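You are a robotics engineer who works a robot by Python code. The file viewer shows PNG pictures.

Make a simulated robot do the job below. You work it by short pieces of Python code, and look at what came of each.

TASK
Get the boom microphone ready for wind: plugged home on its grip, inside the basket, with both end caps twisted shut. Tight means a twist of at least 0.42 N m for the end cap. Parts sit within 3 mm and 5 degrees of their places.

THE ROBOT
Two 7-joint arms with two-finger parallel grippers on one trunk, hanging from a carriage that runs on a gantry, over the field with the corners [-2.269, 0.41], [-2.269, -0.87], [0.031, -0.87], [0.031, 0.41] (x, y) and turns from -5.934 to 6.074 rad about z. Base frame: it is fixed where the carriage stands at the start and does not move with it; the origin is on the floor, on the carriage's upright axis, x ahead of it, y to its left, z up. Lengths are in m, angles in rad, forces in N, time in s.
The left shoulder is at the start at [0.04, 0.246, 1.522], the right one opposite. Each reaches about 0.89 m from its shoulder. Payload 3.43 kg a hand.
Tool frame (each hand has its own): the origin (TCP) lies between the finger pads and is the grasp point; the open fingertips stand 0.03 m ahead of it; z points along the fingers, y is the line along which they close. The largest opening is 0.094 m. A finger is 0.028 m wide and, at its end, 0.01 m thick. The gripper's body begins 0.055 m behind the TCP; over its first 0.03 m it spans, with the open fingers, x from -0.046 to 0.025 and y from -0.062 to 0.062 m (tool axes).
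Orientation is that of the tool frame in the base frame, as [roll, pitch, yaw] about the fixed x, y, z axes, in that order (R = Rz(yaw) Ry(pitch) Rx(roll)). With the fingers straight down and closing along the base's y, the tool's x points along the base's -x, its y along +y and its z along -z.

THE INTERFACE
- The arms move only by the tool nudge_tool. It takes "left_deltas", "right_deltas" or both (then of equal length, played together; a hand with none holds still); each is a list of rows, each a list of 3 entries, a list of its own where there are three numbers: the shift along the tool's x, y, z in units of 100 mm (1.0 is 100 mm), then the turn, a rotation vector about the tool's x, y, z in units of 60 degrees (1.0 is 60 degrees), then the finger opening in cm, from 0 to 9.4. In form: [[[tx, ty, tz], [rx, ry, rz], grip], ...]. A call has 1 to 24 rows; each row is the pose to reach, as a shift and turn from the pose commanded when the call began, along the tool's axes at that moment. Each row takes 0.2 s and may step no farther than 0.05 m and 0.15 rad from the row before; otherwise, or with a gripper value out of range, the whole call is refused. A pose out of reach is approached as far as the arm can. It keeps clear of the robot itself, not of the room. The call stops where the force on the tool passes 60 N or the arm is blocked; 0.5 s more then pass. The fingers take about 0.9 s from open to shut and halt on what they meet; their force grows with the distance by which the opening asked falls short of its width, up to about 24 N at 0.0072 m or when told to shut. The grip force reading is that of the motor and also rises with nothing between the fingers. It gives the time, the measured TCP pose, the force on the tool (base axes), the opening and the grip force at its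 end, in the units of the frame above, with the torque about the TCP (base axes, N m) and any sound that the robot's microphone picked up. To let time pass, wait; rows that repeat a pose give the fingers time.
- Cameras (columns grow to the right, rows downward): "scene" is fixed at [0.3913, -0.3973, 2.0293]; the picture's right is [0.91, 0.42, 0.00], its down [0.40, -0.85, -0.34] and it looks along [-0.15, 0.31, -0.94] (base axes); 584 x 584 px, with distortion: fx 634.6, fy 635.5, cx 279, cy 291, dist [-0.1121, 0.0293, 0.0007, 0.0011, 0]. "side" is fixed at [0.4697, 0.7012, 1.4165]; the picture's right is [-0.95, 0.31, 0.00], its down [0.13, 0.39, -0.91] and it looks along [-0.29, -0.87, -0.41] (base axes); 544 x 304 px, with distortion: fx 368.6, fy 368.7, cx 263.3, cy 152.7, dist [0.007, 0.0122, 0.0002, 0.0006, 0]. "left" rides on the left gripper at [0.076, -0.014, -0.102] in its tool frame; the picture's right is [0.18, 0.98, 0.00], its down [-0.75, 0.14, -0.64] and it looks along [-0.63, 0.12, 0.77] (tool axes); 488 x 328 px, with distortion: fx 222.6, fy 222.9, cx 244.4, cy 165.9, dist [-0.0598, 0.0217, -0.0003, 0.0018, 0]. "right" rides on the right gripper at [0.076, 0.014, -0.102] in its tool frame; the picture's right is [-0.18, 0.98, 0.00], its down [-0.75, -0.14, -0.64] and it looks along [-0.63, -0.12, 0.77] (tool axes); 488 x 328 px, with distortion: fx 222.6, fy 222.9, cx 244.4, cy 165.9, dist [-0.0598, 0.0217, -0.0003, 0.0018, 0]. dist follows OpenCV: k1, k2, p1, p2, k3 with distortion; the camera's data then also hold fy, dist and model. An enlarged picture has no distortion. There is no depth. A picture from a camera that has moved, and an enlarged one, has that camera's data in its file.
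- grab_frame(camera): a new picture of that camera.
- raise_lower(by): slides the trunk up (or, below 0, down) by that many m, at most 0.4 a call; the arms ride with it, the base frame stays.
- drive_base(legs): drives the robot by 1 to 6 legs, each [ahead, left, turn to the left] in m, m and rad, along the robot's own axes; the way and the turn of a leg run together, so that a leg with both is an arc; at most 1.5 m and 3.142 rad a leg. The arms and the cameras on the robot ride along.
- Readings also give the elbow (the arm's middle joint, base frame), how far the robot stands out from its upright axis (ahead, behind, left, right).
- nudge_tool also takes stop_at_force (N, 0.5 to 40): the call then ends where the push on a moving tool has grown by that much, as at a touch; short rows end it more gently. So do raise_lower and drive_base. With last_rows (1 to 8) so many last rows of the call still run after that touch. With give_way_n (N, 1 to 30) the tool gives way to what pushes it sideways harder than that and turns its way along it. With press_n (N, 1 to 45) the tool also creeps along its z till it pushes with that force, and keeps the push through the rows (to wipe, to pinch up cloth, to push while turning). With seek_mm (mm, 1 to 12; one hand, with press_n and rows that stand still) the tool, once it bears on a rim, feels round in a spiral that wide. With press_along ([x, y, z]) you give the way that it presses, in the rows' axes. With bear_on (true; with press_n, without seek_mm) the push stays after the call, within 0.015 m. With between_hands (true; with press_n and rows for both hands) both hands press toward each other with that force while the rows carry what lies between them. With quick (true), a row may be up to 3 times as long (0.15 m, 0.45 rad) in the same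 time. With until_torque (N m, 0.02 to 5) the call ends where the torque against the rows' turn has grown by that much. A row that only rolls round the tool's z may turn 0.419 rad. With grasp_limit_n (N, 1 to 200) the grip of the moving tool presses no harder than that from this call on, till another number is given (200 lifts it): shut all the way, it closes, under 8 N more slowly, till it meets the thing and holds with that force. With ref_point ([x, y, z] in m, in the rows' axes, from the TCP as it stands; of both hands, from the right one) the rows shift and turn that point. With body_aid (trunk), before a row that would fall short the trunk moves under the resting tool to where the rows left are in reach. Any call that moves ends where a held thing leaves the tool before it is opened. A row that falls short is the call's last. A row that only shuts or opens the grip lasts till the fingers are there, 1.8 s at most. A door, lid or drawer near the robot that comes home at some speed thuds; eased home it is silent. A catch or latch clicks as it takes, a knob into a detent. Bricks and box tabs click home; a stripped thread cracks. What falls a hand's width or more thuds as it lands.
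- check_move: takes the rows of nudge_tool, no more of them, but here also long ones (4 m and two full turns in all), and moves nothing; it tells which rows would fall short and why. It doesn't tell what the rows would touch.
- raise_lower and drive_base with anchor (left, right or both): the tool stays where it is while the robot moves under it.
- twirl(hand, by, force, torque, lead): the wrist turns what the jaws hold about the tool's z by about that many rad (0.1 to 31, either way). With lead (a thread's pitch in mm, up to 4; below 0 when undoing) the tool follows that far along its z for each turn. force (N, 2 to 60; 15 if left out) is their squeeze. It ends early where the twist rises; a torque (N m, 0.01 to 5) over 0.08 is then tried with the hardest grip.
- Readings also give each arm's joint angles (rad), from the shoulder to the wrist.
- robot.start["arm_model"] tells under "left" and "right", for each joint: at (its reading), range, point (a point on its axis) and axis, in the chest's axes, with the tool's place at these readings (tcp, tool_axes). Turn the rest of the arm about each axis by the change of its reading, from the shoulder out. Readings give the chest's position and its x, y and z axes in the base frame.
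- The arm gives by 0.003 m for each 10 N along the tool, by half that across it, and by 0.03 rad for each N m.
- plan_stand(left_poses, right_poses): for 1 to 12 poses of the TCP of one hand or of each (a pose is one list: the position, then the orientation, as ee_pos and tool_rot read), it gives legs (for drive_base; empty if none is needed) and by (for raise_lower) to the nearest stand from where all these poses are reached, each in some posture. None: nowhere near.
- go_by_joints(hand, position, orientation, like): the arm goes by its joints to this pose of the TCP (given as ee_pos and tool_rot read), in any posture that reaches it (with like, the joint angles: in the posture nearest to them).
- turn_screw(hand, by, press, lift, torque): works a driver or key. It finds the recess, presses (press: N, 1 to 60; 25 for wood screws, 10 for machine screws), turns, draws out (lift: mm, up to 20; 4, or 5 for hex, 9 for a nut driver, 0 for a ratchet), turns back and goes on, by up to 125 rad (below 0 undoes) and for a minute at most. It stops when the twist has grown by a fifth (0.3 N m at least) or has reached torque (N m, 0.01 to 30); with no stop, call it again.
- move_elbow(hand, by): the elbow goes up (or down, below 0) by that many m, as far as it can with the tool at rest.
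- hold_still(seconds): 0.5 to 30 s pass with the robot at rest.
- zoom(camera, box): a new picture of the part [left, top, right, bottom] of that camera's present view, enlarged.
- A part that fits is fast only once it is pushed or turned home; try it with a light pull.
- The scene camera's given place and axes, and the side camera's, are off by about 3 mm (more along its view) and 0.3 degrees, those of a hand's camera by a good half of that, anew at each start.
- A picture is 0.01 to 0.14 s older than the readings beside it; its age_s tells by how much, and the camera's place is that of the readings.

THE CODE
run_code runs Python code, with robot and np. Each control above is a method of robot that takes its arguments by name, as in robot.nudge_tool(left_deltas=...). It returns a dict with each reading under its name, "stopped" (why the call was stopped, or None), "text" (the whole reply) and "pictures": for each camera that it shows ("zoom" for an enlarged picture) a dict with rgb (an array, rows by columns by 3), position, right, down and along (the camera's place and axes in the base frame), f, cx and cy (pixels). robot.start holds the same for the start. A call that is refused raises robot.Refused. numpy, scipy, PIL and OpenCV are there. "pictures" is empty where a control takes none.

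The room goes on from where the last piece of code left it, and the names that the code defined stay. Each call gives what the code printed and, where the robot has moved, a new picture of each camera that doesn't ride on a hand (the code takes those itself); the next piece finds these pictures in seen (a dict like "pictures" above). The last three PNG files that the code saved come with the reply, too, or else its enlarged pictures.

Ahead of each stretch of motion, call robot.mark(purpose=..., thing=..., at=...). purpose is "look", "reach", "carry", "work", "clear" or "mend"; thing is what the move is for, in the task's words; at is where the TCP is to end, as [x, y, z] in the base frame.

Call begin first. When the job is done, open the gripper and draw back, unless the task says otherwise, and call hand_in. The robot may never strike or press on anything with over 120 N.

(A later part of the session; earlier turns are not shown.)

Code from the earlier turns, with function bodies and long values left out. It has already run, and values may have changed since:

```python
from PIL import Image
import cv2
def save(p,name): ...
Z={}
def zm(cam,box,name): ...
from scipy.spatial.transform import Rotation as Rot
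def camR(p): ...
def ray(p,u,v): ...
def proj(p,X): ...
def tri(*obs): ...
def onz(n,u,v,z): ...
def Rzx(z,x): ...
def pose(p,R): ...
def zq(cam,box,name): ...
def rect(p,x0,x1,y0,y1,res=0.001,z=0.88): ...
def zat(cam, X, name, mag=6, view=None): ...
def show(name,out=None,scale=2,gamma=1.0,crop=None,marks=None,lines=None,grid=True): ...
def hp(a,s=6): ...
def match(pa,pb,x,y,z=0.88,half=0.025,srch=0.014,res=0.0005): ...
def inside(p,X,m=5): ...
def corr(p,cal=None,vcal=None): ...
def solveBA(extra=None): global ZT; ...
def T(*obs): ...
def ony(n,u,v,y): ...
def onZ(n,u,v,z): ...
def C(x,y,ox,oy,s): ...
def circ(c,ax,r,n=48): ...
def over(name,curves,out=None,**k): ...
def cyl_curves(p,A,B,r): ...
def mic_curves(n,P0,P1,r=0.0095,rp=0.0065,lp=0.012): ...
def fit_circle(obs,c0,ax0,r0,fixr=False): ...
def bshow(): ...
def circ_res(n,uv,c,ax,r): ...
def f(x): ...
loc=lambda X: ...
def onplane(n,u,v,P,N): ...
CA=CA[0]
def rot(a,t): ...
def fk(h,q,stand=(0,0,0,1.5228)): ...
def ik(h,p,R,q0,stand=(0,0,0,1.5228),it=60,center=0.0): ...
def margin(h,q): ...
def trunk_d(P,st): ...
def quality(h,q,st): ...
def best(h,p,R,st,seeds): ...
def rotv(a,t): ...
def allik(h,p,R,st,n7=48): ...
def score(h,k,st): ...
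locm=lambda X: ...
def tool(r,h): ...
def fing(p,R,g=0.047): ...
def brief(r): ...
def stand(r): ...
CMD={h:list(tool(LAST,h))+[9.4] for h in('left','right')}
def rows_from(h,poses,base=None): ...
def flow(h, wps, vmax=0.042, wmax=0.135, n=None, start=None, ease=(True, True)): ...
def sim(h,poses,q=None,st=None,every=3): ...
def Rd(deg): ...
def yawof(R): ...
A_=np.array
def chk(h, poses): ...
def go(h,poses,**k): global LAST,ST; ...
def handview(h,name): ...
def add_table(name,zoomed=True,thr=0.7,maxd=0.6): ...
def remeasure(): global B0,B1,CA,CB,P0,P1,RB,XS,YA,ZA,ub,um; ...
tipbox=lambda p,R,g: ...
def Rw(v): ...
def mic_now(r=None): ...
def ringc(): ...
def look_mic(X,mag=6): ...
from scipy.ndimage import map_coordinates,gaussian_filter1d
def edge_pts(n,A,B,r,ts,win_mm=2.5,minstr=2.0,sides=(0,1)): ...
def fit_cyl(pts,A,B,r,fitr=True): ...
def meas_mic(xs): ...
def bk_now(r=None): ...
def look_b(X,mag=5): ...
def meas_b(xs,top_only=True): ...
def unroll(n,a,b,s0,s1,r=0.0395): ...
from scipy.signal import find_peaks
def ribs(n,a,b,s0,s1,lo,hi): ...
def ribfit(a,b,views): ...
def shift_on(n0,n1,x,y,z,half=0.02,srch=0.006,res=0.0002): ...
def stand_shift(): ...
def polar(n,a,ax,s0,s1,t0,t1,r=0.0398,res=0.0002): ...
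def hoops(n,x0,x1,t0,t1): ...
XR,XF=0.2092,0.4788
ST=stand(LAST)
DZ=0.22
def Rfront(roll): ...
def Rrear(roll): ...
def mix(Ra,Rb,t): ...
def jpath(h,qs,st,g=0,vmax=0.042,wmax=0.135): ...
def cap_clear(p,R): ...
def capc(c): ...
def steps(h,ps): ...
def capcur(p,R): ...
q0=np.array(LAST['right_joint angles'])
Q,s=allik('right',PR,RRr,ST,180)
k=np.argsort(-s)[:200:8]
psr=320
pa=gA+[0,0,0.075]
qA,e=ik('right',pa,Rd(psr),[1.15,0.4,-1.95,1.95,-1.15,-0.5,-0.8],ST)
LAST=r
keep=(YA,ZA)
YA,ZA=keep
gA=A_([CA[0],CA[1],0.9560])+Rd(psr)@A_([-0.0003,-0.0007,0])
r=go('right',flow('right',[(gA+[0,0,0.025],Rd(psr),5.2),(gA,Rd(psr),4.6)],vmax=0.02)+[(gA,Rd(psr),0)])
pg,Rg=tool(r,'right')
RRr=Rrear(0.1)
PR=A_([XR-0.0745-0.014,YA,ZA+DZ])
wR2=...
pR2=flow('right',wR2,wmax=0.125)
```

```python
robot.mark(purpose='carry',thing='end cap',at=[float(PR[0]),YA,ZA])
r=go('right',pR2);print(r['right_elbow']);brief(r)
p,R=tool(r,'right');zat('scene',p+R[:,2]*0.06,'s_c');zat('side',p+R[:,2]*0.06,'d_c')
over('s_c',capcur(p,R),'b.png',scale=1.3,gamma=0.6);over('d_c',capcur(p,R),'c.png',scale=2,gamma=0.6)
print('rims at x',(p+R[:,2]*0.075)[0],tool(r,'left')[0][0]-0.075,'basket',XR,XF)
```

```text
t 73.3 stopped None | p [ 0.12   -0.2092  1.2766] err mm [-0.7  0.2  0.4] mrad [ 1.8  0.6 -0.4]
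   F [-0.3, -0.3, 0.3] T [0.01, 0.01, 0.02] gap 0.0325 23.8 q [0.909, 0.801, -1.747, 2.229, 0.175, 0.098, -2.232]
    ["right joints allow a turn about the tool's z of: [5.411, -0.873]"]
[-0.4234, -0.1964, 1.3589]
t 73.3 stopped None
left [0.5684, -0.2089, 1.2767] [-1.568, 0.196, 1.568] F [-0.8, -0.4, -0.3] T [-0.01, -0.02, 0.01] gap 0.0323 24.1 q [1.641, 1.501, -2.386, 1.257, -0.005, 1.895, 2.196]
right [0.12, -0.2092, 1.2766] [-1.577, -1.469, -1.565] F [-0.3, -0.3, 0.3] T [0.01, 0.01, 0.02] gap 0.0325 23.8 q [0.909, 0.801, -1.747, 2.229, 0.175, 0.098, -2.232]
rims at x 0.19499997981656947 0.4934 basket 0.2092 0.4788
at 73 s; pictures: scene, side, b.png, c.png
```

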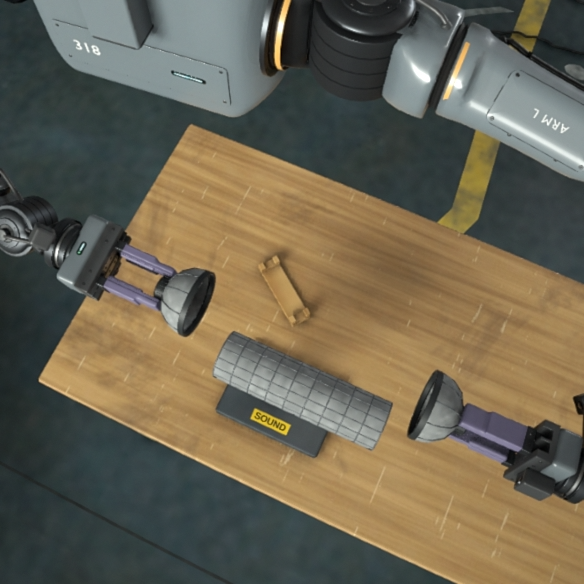

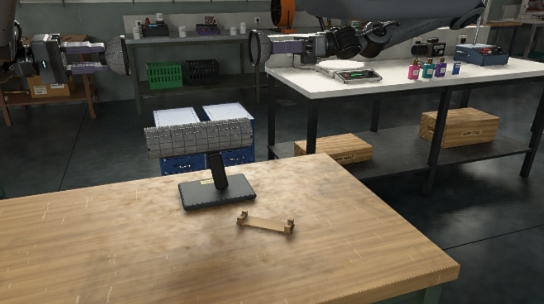

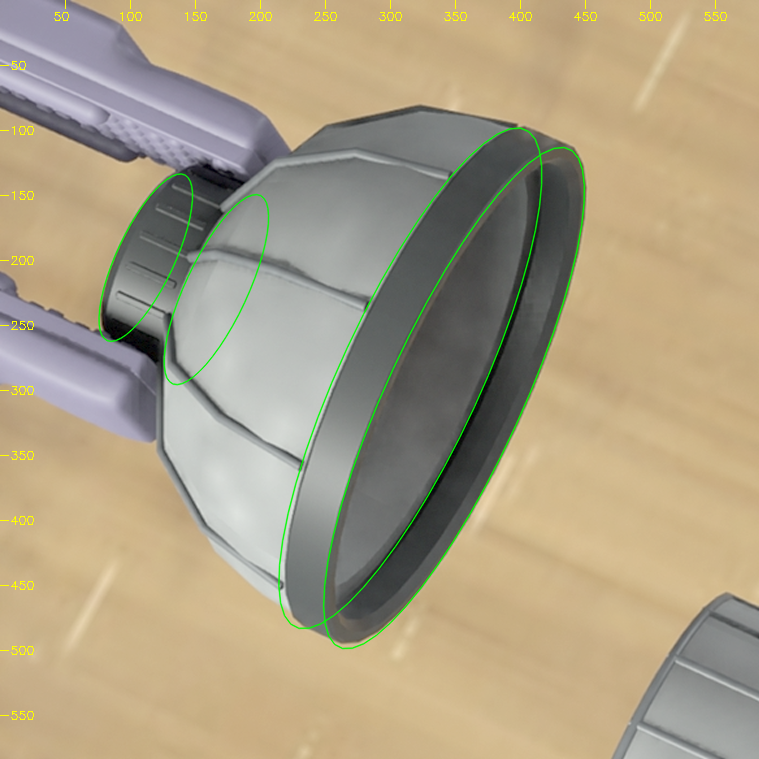

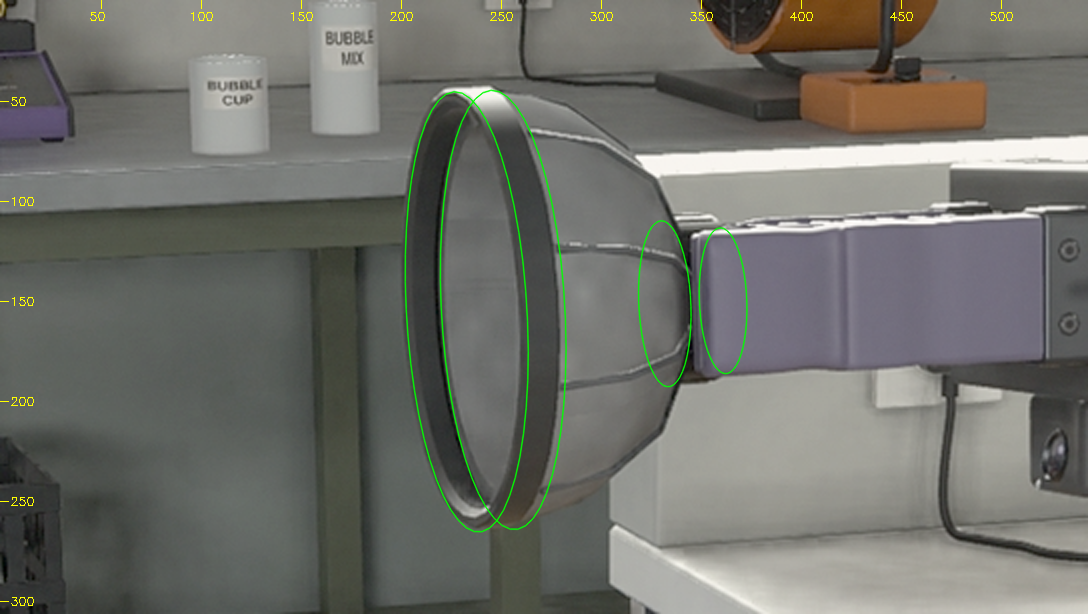

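```python
robot.mark(purpose='carry',thing='end cap',at=[0.568,YA,ZA])
r=robot.raise_lower(by=-DZ);LAST=r;brief(r);ST=stand(r);print(ST)
for h in CMD: CMD[h][0]=CMD[h][0]-[0,0,DZ]
def look_end(h,mag=6):
    p,R=tool(LAST,h);X=p+R[:,2]*0.075
    zat('scene',X,'s_c',mag=mag);zat('side',X,'d_c',mag=mag)
    a,b=A_([XR,YA,ZA]),A_([XF,YA,ZA])
    over('s_c',capcur(p,R)[2:]+cyl_curves(corr('s_c'),a,b,0.0399),'a.png',scale=1.7,gamma=0.6);over('d_c',capcur(p,R)[2:]+cyl_curves(corr('d_c'),a,b,0.0399),'b.png',scale=3,gamma=0.6,crop=(110,20,440,290))
look_end('left')
```

```text
t 76.4 stopped None
left [0.5685, -0.2097, 1.0565] [-1.569, 0.199, 1.568] F [0.0, -0.3, -0.8] T [-0.01, -0.07, -0.02] gap 0.0323 23.8 q [1.625, 1.501, -2.37, 1.257, 0.0, 1.895, 2.199]
right [0.1196, -0.2101, 1.0575] [-1.581, -1.469, -1.56] F [-0.2, 0.2, 0.2] T [0.0, -0.01, -0.03] gap 0.0325 23.6 q [0.918, 0.801, -1.758, 2.231, 0.182, 0.094, -2.231]
(0.028, 0.0773, np.float64(-1.4969311588380558), 1.301)
at 76 s; pictures: scene, side, a.png, b.png
```

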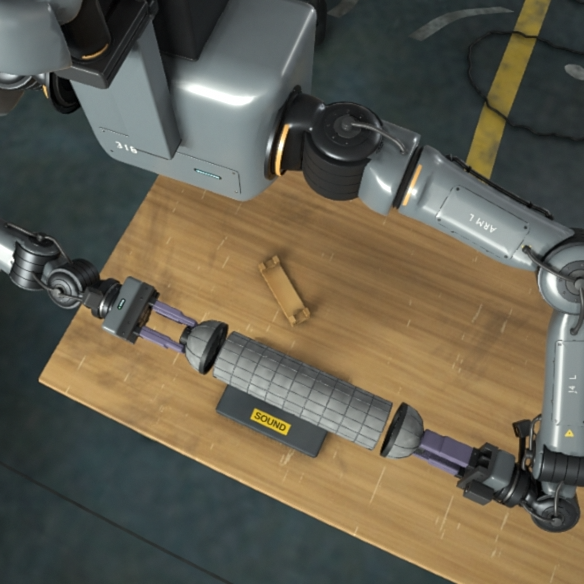

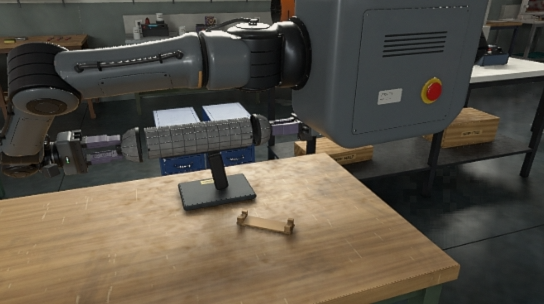

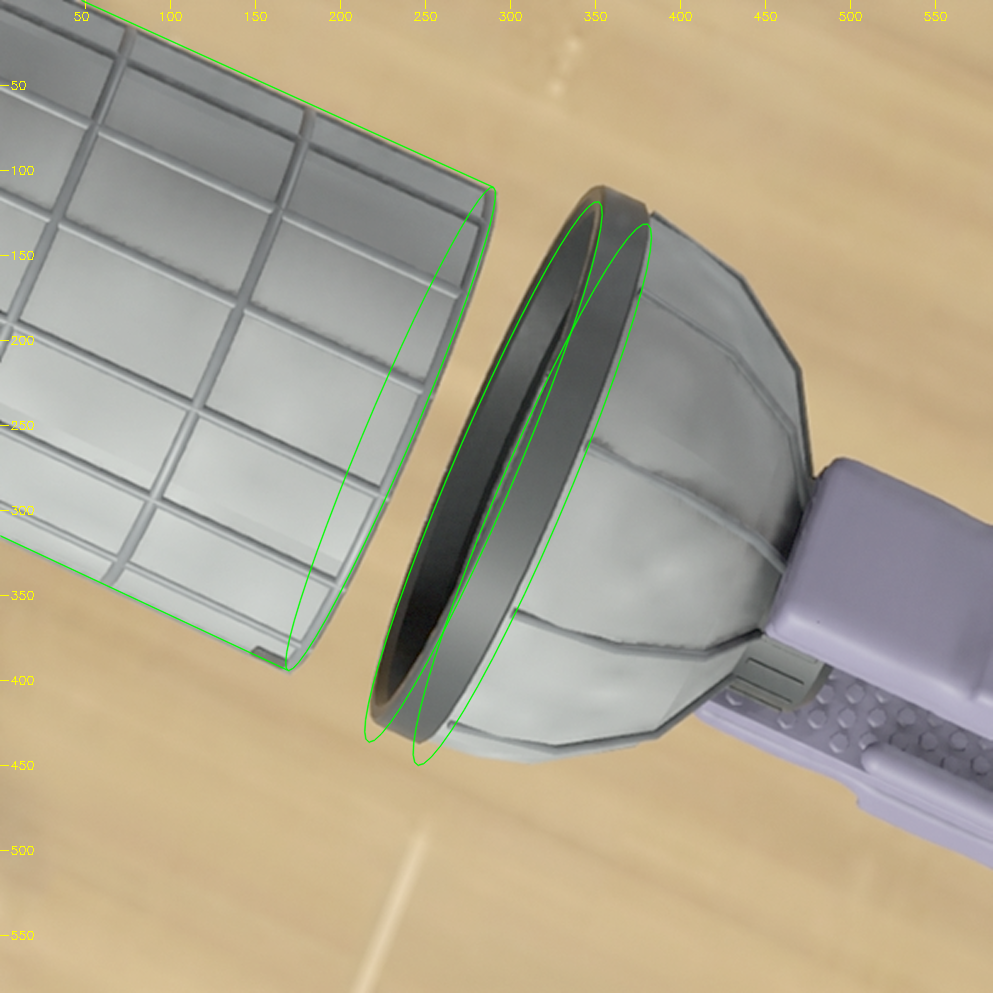

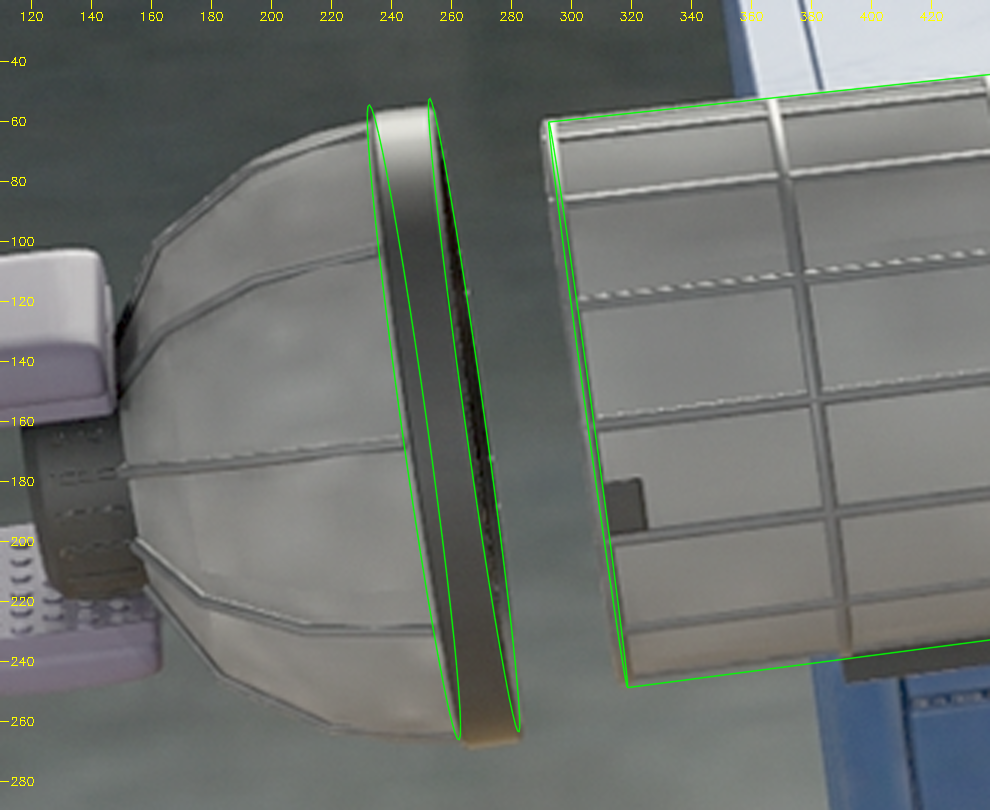

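```python
def outline(n,x0,x1,r,c=None):
    # outer edge offsets (mm) on both sides, across the line of sight
    p=corr(n);c=A_([0,YA,ZA]) if c is None else c;o=p['position'];v=A_([0,o[1]-c[1],o[2]-c[2]]);D=np.linalg.norm(v);v/=D;w=np.cross([1,0,0],v)
    res=[]
    for sg in(1,-1):
        d=np.arange(r-0.004,r+0.007,0.0001);xs=np.linspace(x0,x1,12)
        P=c+xs[:,None,None]*A_([1,0,0])+sg*d[None,:,None]*w
        uv=proj(p,P.reshape(-1,3)).reshape(12,len(d),2).astype(np.float32)
        I=cv2.remap(np.ascontiguousarray(Z[n]['rgb']).astype(np.float32),uv[...,0],uv[...,1],cv2.INTER_LINEAR).mean(0)
        g=np.linalg.norm(gaussian_filter1d(I,2,axis=0,order=1,mode='nearest'),axis=1)
        k,_=find_peaks(g,height=g.max()*0.35);res.append(sg*d[k[-1]]*1000)
    return w[1:],(res[0]+res[1])/2,(res[0]-res[1])/2
def centre(ns,x0,x1,r):
    o=[outline(n,x0,x1,r) for n in ns];yz=np.linalg.solve([a[0] for a in o],[a[1] for a in o])
    print('   dy,dz mm',np.round(yz,2),'radii',np.round([a[2] for a in o],2));return yz
def gap_end(h):
    p,R=tool(LAST,h);xr=(p+R[:,2]*0.0748)[0];sg=R[0,2]
    X=A_([XF if h=='left' else XR,YA,ZA]);zat('scene',X,'s_c');zat('side',X,'d_c')
    print(h,'cap');c=centre(['s_c','d_c'],xr-sg*0.0025,xr-sg*0.0055,0.0445)
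    print('basket');b=centre(['s_c','d_c'],X[0]+sg*0.010,X[0]+sg*0.025,0.0395) if False else centre(['s_c','d_c'],X[0]+sg*0.0005,X[0]+sg*0.002,0.0395)
    return c,b
cF,bF=gap_end('left');cR,bR=gap_end('right');look_end('right')
```

```text
left cap
   dy,dz mm [2.86 0.22] radii [44.45 44.65]
basket
   dy,dz mm [-0.51  0.55] radii [39.9 39.6]
right cap
   dy,dz mm [0.4  2.15] radii [44.5  44.35]
basket
   dy,dz mm [ 0.67 -3.23] radii [39.85 42.95]
at 76 s; pictures: a.png, b.png
```

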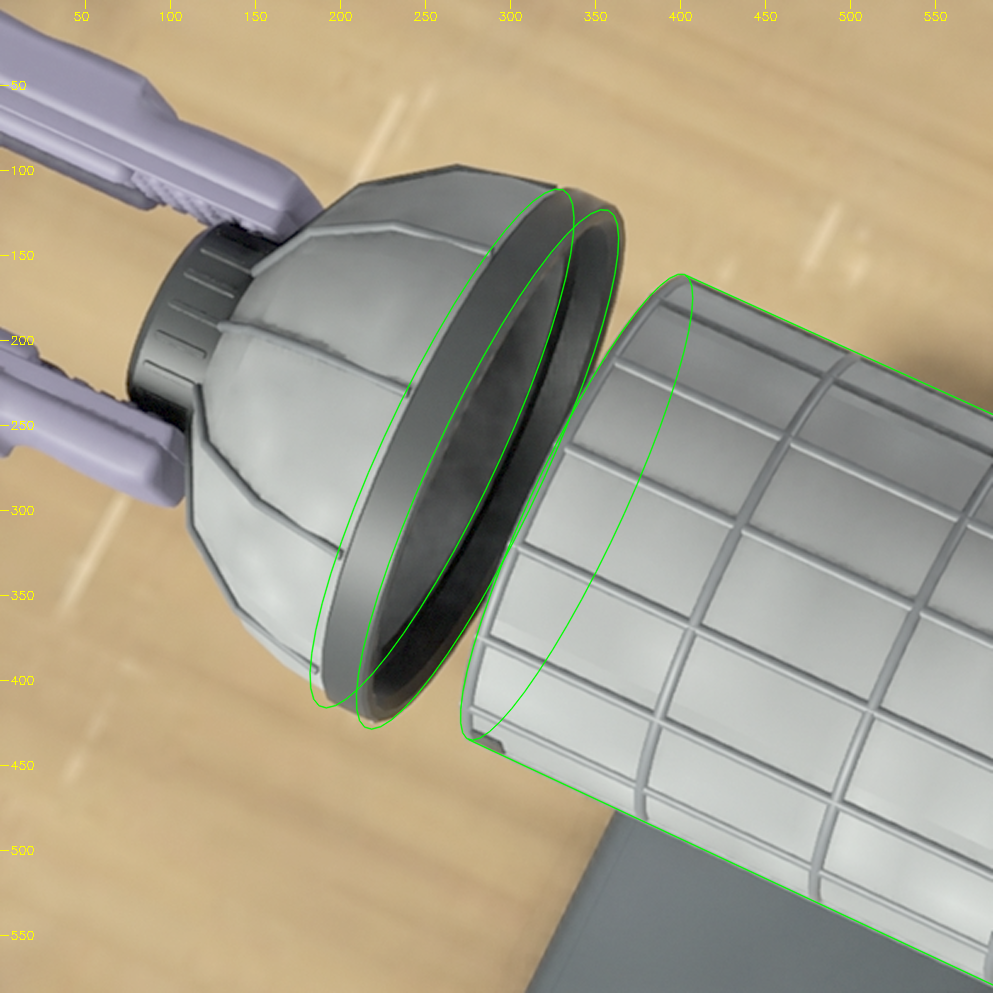

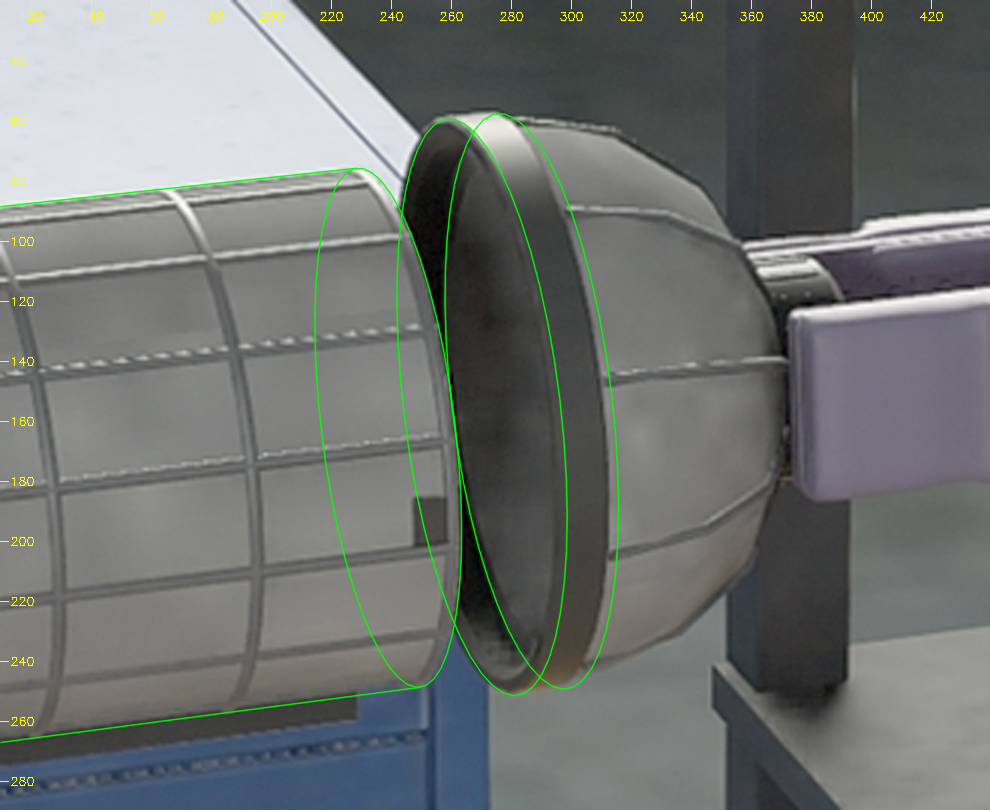

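```python
def toolrect(n,h,plane,val,ur,zr,res=0.0001):
    p,R=tool(LAST,h);us=np.arange(*ur,res);zs=np.arange(*zr,res);U,Zz=np.meshgrid(us,zs,indexing='ij')
    L=np.stack([U,np.full_like(U,val),Zz],-1) if plane=='y' else np.stack([np.full_like(U,val),U,Zz],-1)
    uv=proj(corr(n),L.reshape(-1,3)@R.T+p).reshape(*U.shape,2).astype(np.float32)
    I=cv2.remap(np.ascontiguousarray(Z[n]['rgb']),uv[...,0],uv[...,1],cv2.INTER_CUBIC);I=((I/255.)**0.6*255).astype(np.uint8)
    for u in(-0.014,0.014,0): k=int((u-ur[0])/res);cv2.line(I,(0,k),(60,k),(0,255,0),1);cv2.line(I,(I.shape[1]-120,k),(I.shape[1]-90,k),(0,255,0),1)
    return I
for h in('left','right'):
    p,R=tool(LAST,h);zat('scene',p+R[:,2]*0.02,'s_k'+h);zat('side',p+R[:,2]*0.02,'d_k'+h);print(R)
g=0.0162
a=toolrect('s_kleft','left','y',-(g+0.004),(-0.03,0.03),(-0.01,0.04));b=toolrect('s_kleft','left','y',g,(-0.03,0.03),(-0.01,0.04))
Image.fromarray(np.hstack([a,b])).save('a.png')
a=toolrect('d_kright','right','y',g+0.004,(-0.03,0.03),(-0.01,0.04));b=toolrect('d_kright','right','y',-g,(-0.03,0.03),(-0.01,0.04))
Image.fromarray(np.hstack([a,b])).save('b.png')
p,R=tool(LAST,'left');print('knob');centre(['s_kleft','d_kleft'],p[0]-0.021,p[0]-0.026,0.017)
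```

```text
[[ 0.0027 -0.0023 -1.    ]
 [ 0.9803 -0.1977  0.0032]
 [-0.1977 -0.9803  0.0018]]
[[ 0.0011  0.0005  1.    ]
 [-0.1016 -0.9948  0.0006]
 [ 0.9948 -0.1016 -0.001 ]]
knob
   dy,dz mm [ 1.6  -2.22] radii [21.85 19.65]
at 76 s; pictures: a.png, b.png
```

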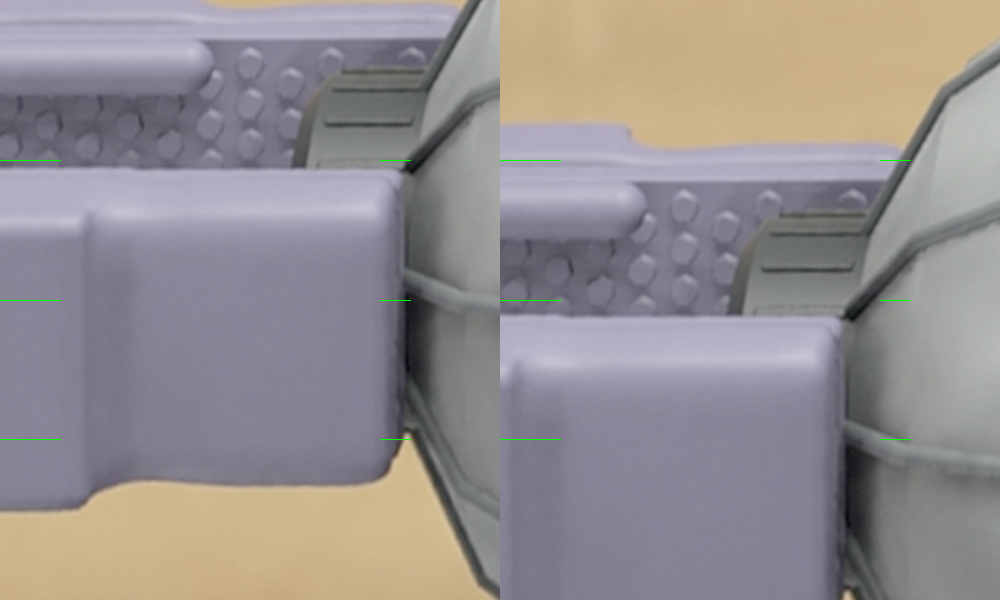

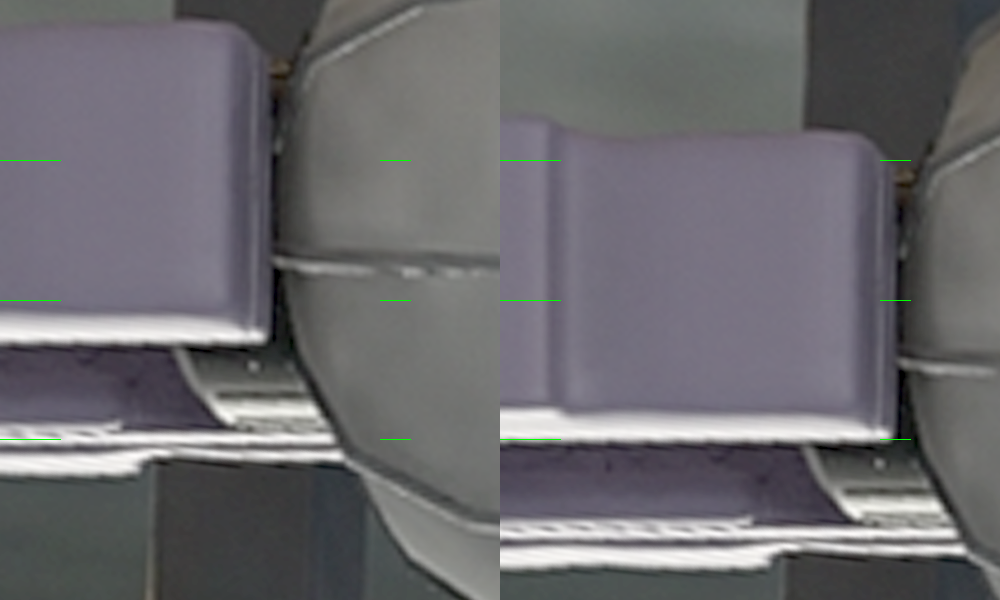

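```python
robot.mark(purpose='carry',thing='end cap',at=[0.547,YA,ZA])
p0,R0,_=CMD['left'];tg=p0+A_([-0.010,-0.0034,0.0003])
r=go('left',flow('left',[(tg,R0,0)],n=3))
cF,bF2=gap_end('left');look_end('left')
```

```text
t 77.4 stopped None | p [ 0.5588 -0.2134  1.0569] err mm [ 0.8 -0.6  0.4] mrad [-0.8  1.8 -3.1]
   F [-0.4, 0.5, -0.1] T [-0.02, -0.01, 0.01] gap 0.0323 24.5 q [1.632, 1.508, -2.368, 1.292, 0.016, 1.864, 2.224]
    ["left joints allow a turn about the tool's z of: [5.061, -0.175]"]
left cap
   dy,dz mm [-0.87  0.3 ] radii [44.5 44.1]
basket
   dy,dz mm [-0.5  0.5] radii [39.9  39.65]
at 77 s; pictures: scene, side, a.png, b.png
```

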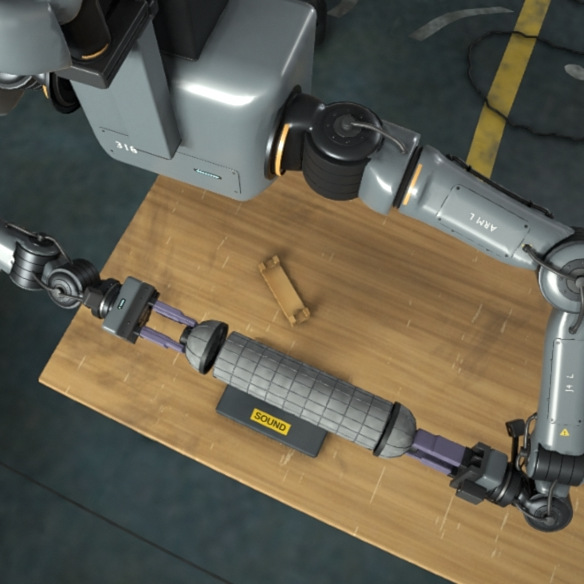

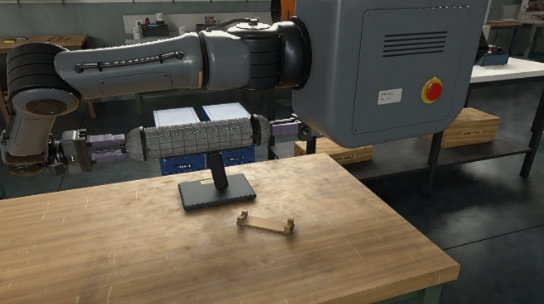

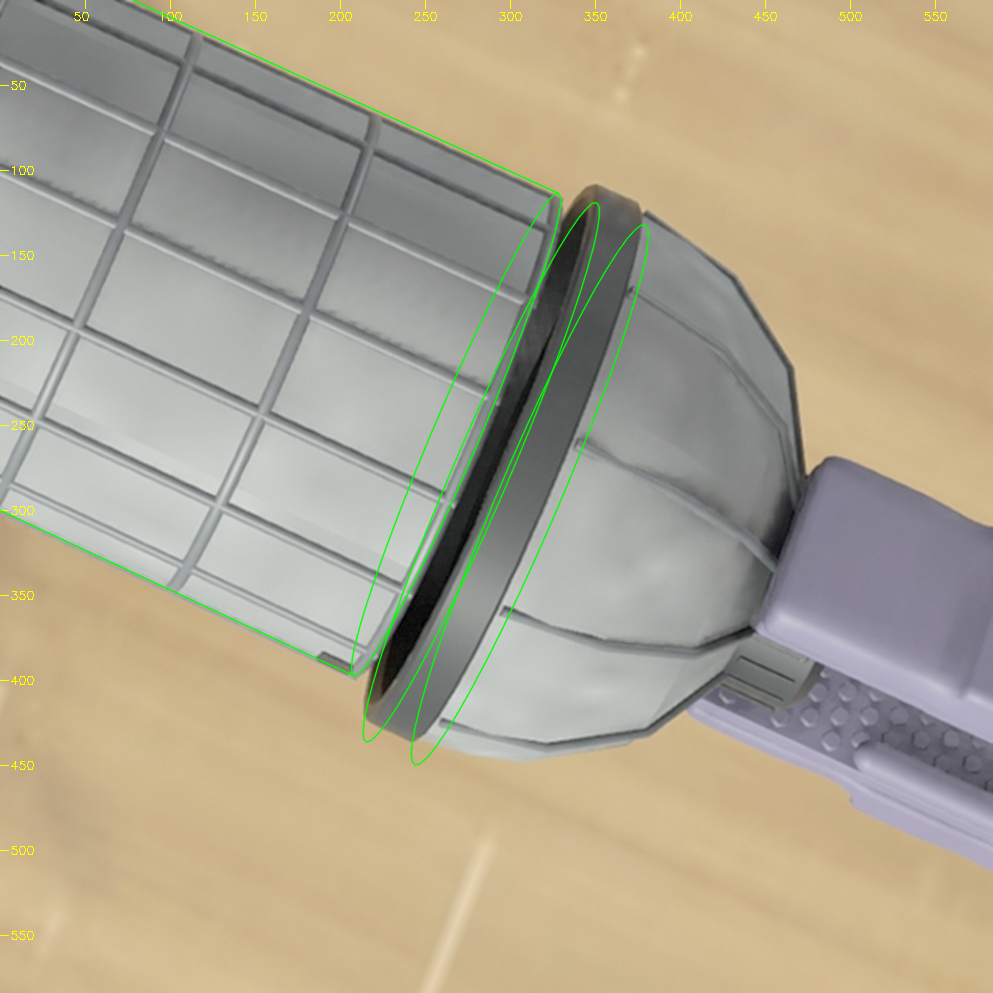

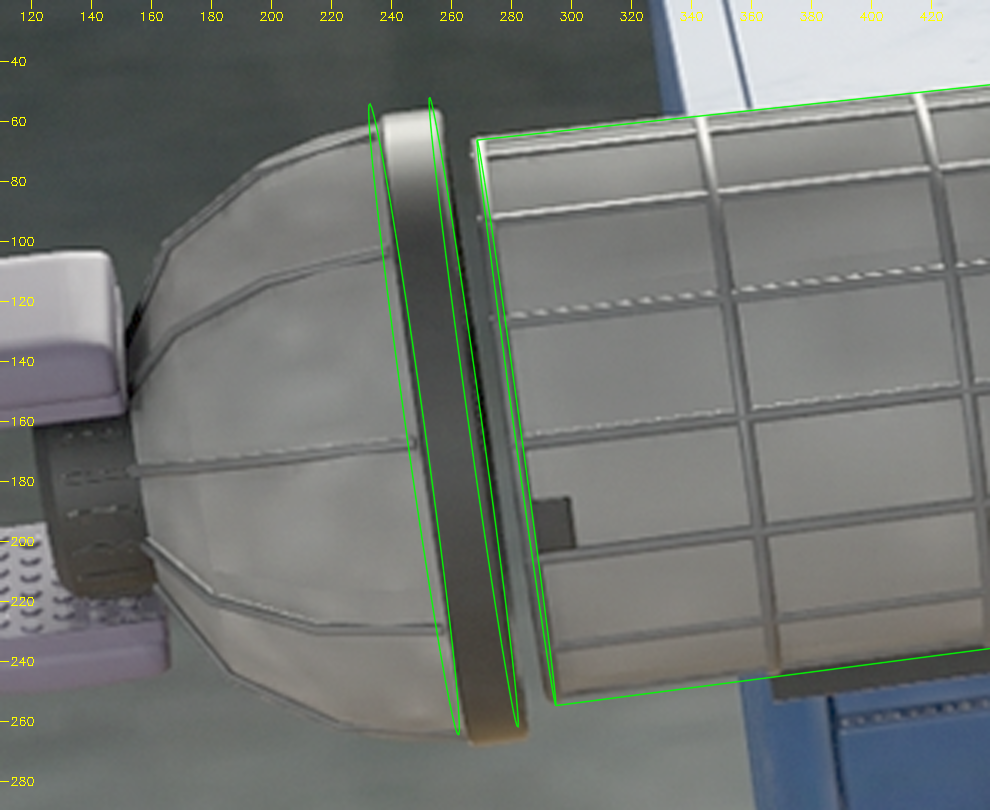

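```python
p0,R0,_=CMD['left'];base=p0+A_([0,0.0003,0.0002])
ps=[(base+A_([-d,0,0]),R0,0) for d in np.arange(0.002,0.0161,0.002)]
r=go('left',ps,stop_at_force=5)
look_end('left')
```

```text
t 79.6 stopped stopped in row 8 (left hand): the force on the tool changed by as much as was asked; the commanded pose now lies on the row's line, as far along as the tool got | p [ 0.5472 -0.2126  1.0561] err mm [ 5.2 -0.1 -0.6] mrad [ 4.2 -0.2 -1.8]
   F [3.0, 0.5, -0.9] T [0.04, -0.04, -0.04] gap 0.0323 24.0 q [1.672, 1.536, -2.393, 1.347, 0.094, 1.831, 2.316]
    ["left joints allow a turn about the tool's z of: [5.236, -0.175]", "stopped in row 8 (left hand): the force on the tool changed by as much as was asked; the commanded pose now lies on the row's line, as far along as the tool got"]
at 80 s; pictures: scene, side, a.png, b.png
```

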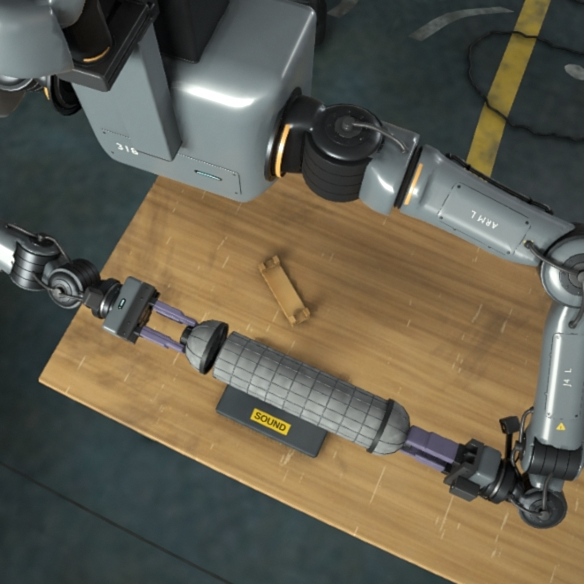

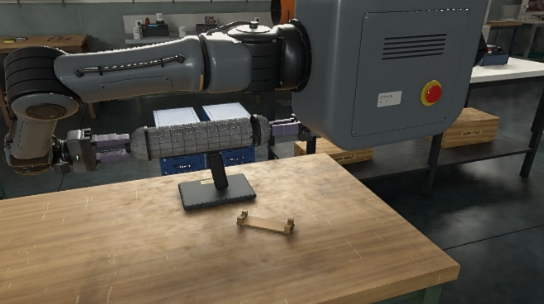

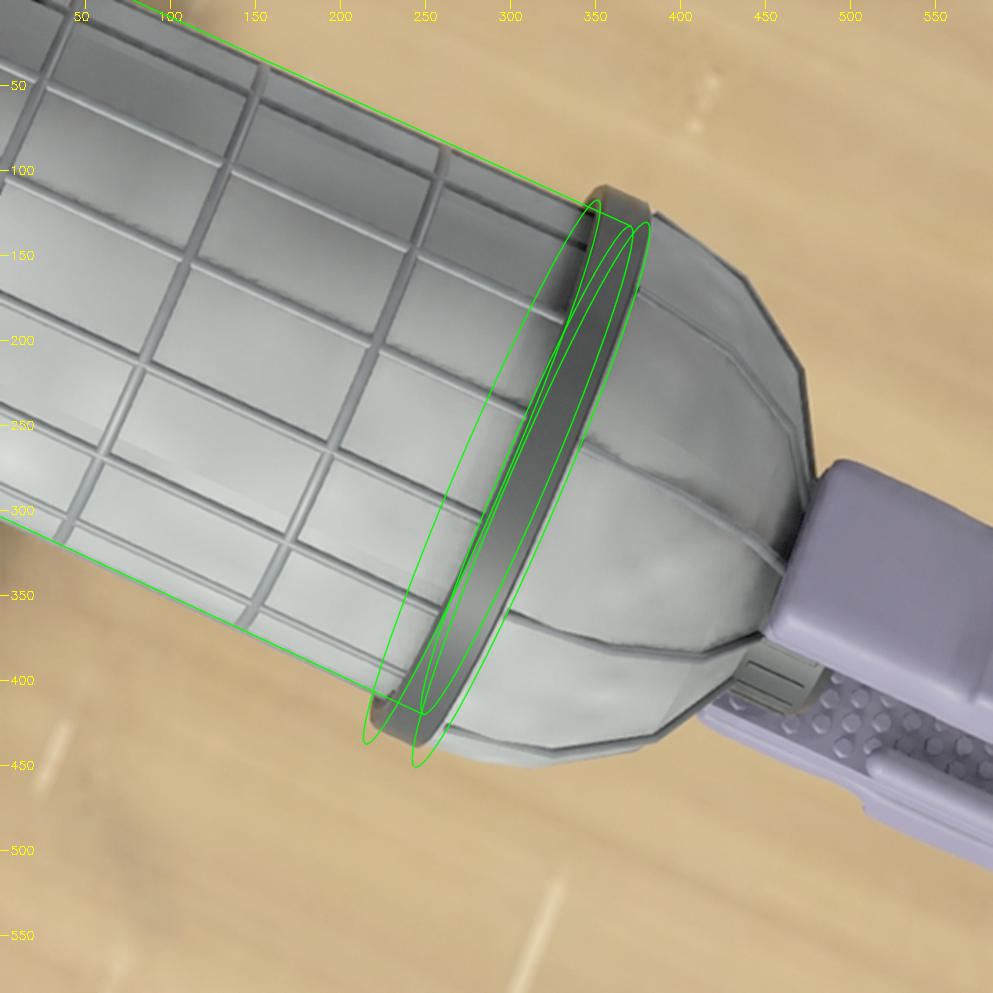

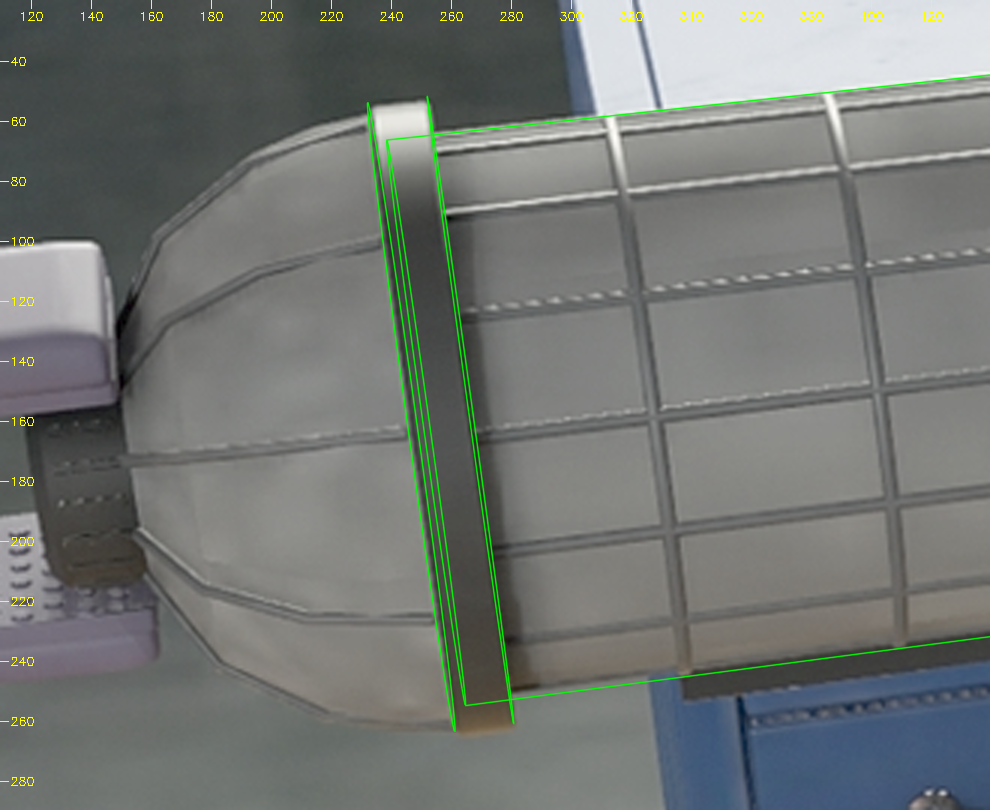

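```python
def twist(h,angs,ecc=(0.0005,0,0),dz=0.0,**k):
    global LAST
    e=np.array(ecc);R_before=tool(LAST,h)[1];rows=[]
    for a in angs:
        s=e-rot([0,0,1],a)@e+[0,0,dz];rows.append([[float(v) for v in s/0.1],[0.,0.,float(a/(np.pi/3))],0.])
    r=robot.nudge_tool(**{h+'_deltas':rows},**k);LAST=r;p,R=tool(r,h)
    CMD[h]=[p,R,0]
    print('turned',np.round(Rot.from_matrix(R_before.T@R).as_rotvec(),3));brief(r)
    print([l for l in r['text'].split('\n') if not l.startswith(('t:','left_','right_','trunk','robot x','stands','chest'))])
    return r
def capview(h,name):
    p,R=tool(LAST,h);handview(h,name);return zq(h,[130,0,360,155],name+'z')
capview('left','Lc0')
robot.mark(purpose='work',thing='end cap',at=[0.547,YA,ZA])
r=twist('left',np.arange(1,25)*0.08,press_n=5,until_torque=0.3)
capview('left','Lc1');Image.fromarray(np.hstack([Z['Lc0z']['rgb'],Z['Lc1z']['rgb']])).save('c.png');look_end('left')
```

```text
turned [ 0.004 -0.001  0.916]
t 82.8 stopped stopped in row 12 (left hand): the torque grew by the amount asked; the commanded pose is now the measured one
left [0.5473, -0.2111, 1.0578] [-1.563, 1.11, 1.575] F [0.6, 0.2, -0.8] T [0.0, -0.12, -0.01] gap 0.0323 23.9 q [1.548, 1.545, -2.265, 1.351, 0.12, 1.834, 1.429]
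right [0.1204, -0.2089, 1.0574] [-1.581, -1.468, -1.562] F [-0.6, -0.3, -1.1] T [-0.03, 0.05, -0.02] gap 0.0325 23.9 q [0.923, 0.805, -1.754, 2.239, 0.18, 0.089, -2.225]
["left joints allow a turn about the tool's z of: [4.189, -1.047]", 'stopped in row 12 (left hand): the torque grew by the amount asked; the commanded pose is now the measured one']
at 83 s; pictures: scene, side, c.png, a.png, b.png
```

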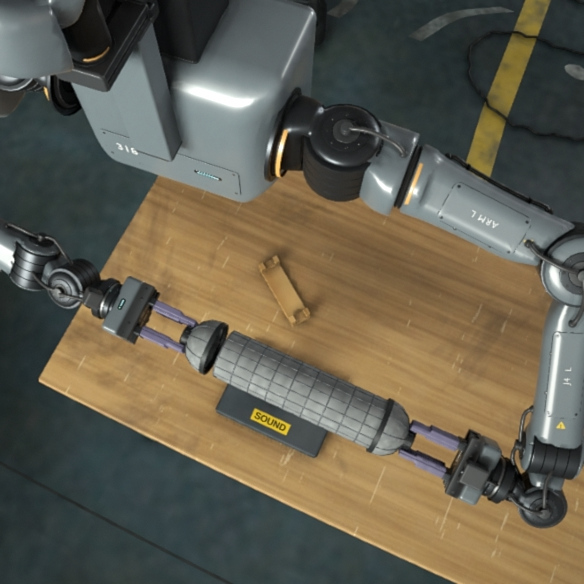

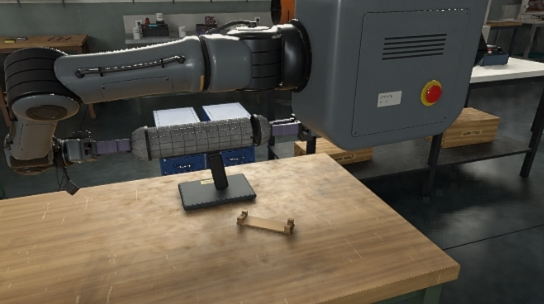

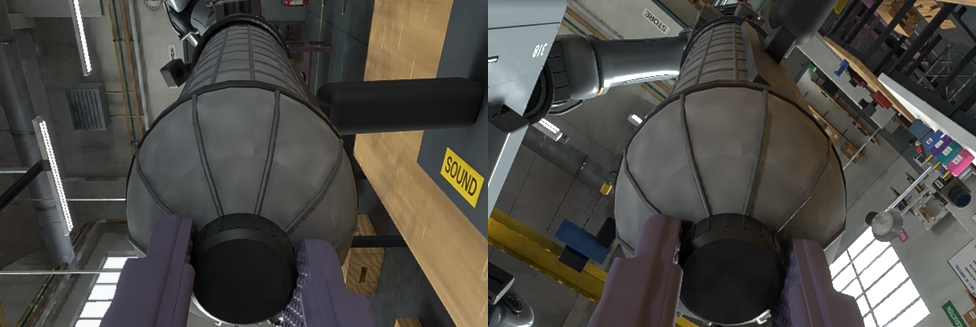

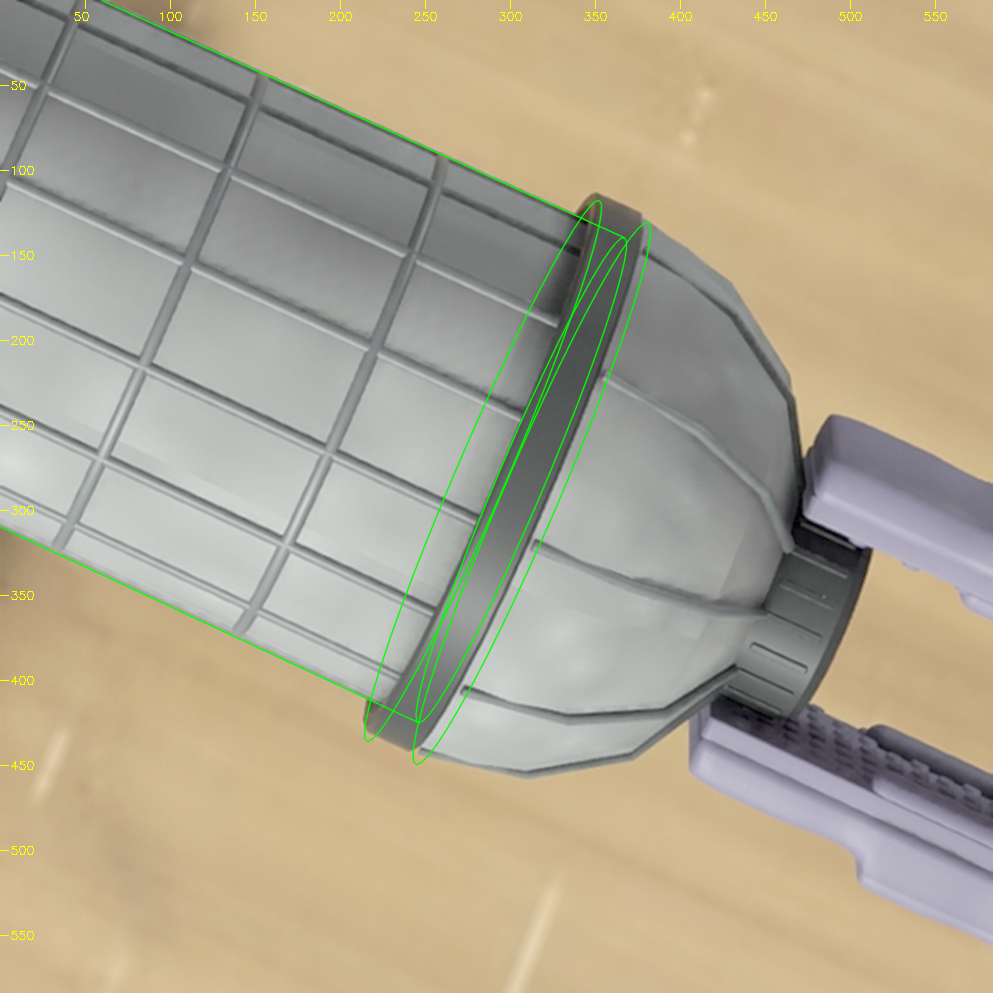

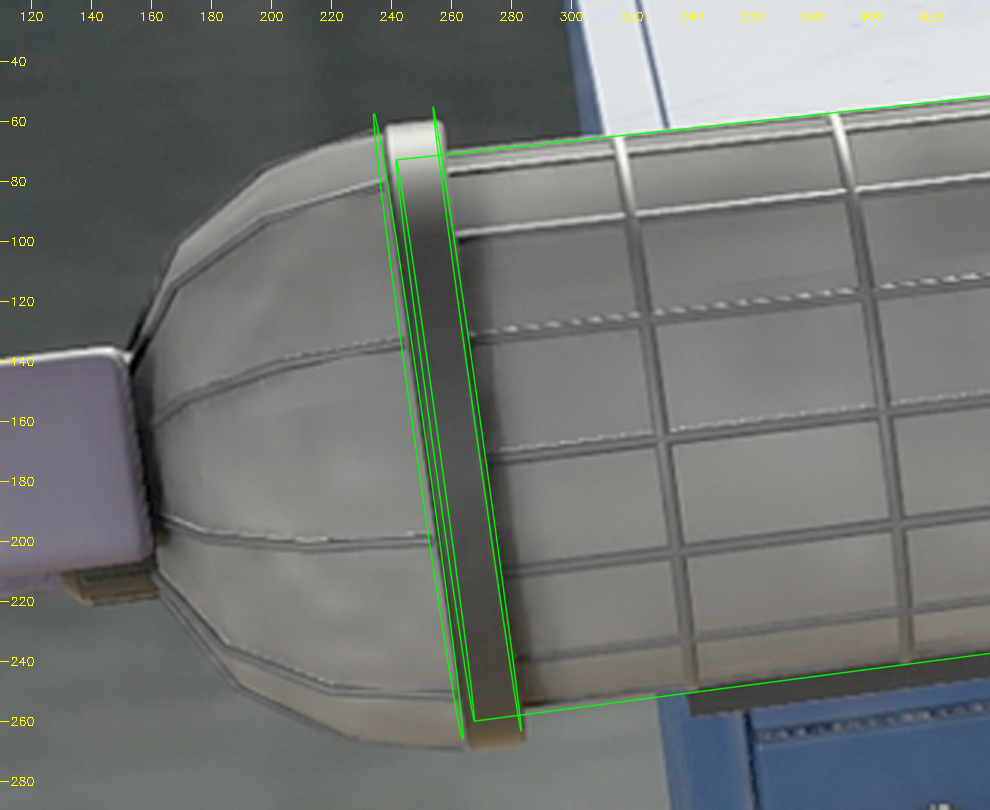

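```python
r=twist('left',np.arange(1,21)*0.02,until_torque=0.6)
capview('left','Lc2');Image.fromarray(np.hstack([Z['Lc1z']['rgb'],Z['Lc2z']['rgb']])).save('c.png');stand_shift();look_end('left')
```

```text
turned [ 0.005 -0.003  0.389]
t 88.7 stopped None
left [0.5474, -0.2103, 1.0573] [-1.461, 1.499, 1.674] F [1.8, 0.6, 2.1] T [0.34, 0.06, 0.02] gap 0.0328 24.2 q [1.501, 1.545, -2.217, 1.351, 0.117, 1.836, 1.038]
right [0.1207, -0.2087, 1.0573] [-1.581, -1.47, -1.562] F [-0.2, 0.1, -0.5] T [0.0, 0.03, -0.01] gap 0.0325 24.1 q [0.923, 0.805, -1.754, 2.239, 0.18, 0.089, -2.225]
["left joints allow a turn about the tool's z of: [3.84, -1.396]"]
stand shift mm [array([-1.31, -0.09,  1.  ]), array([-1.32, -0.11,  1.  ]), array([ 0.  , -0.1 ,  0.98]), array([-1.57,  0.13,  0.98])]
at 89 s; pictures: scene, side, c.png, a.png, b.png
```

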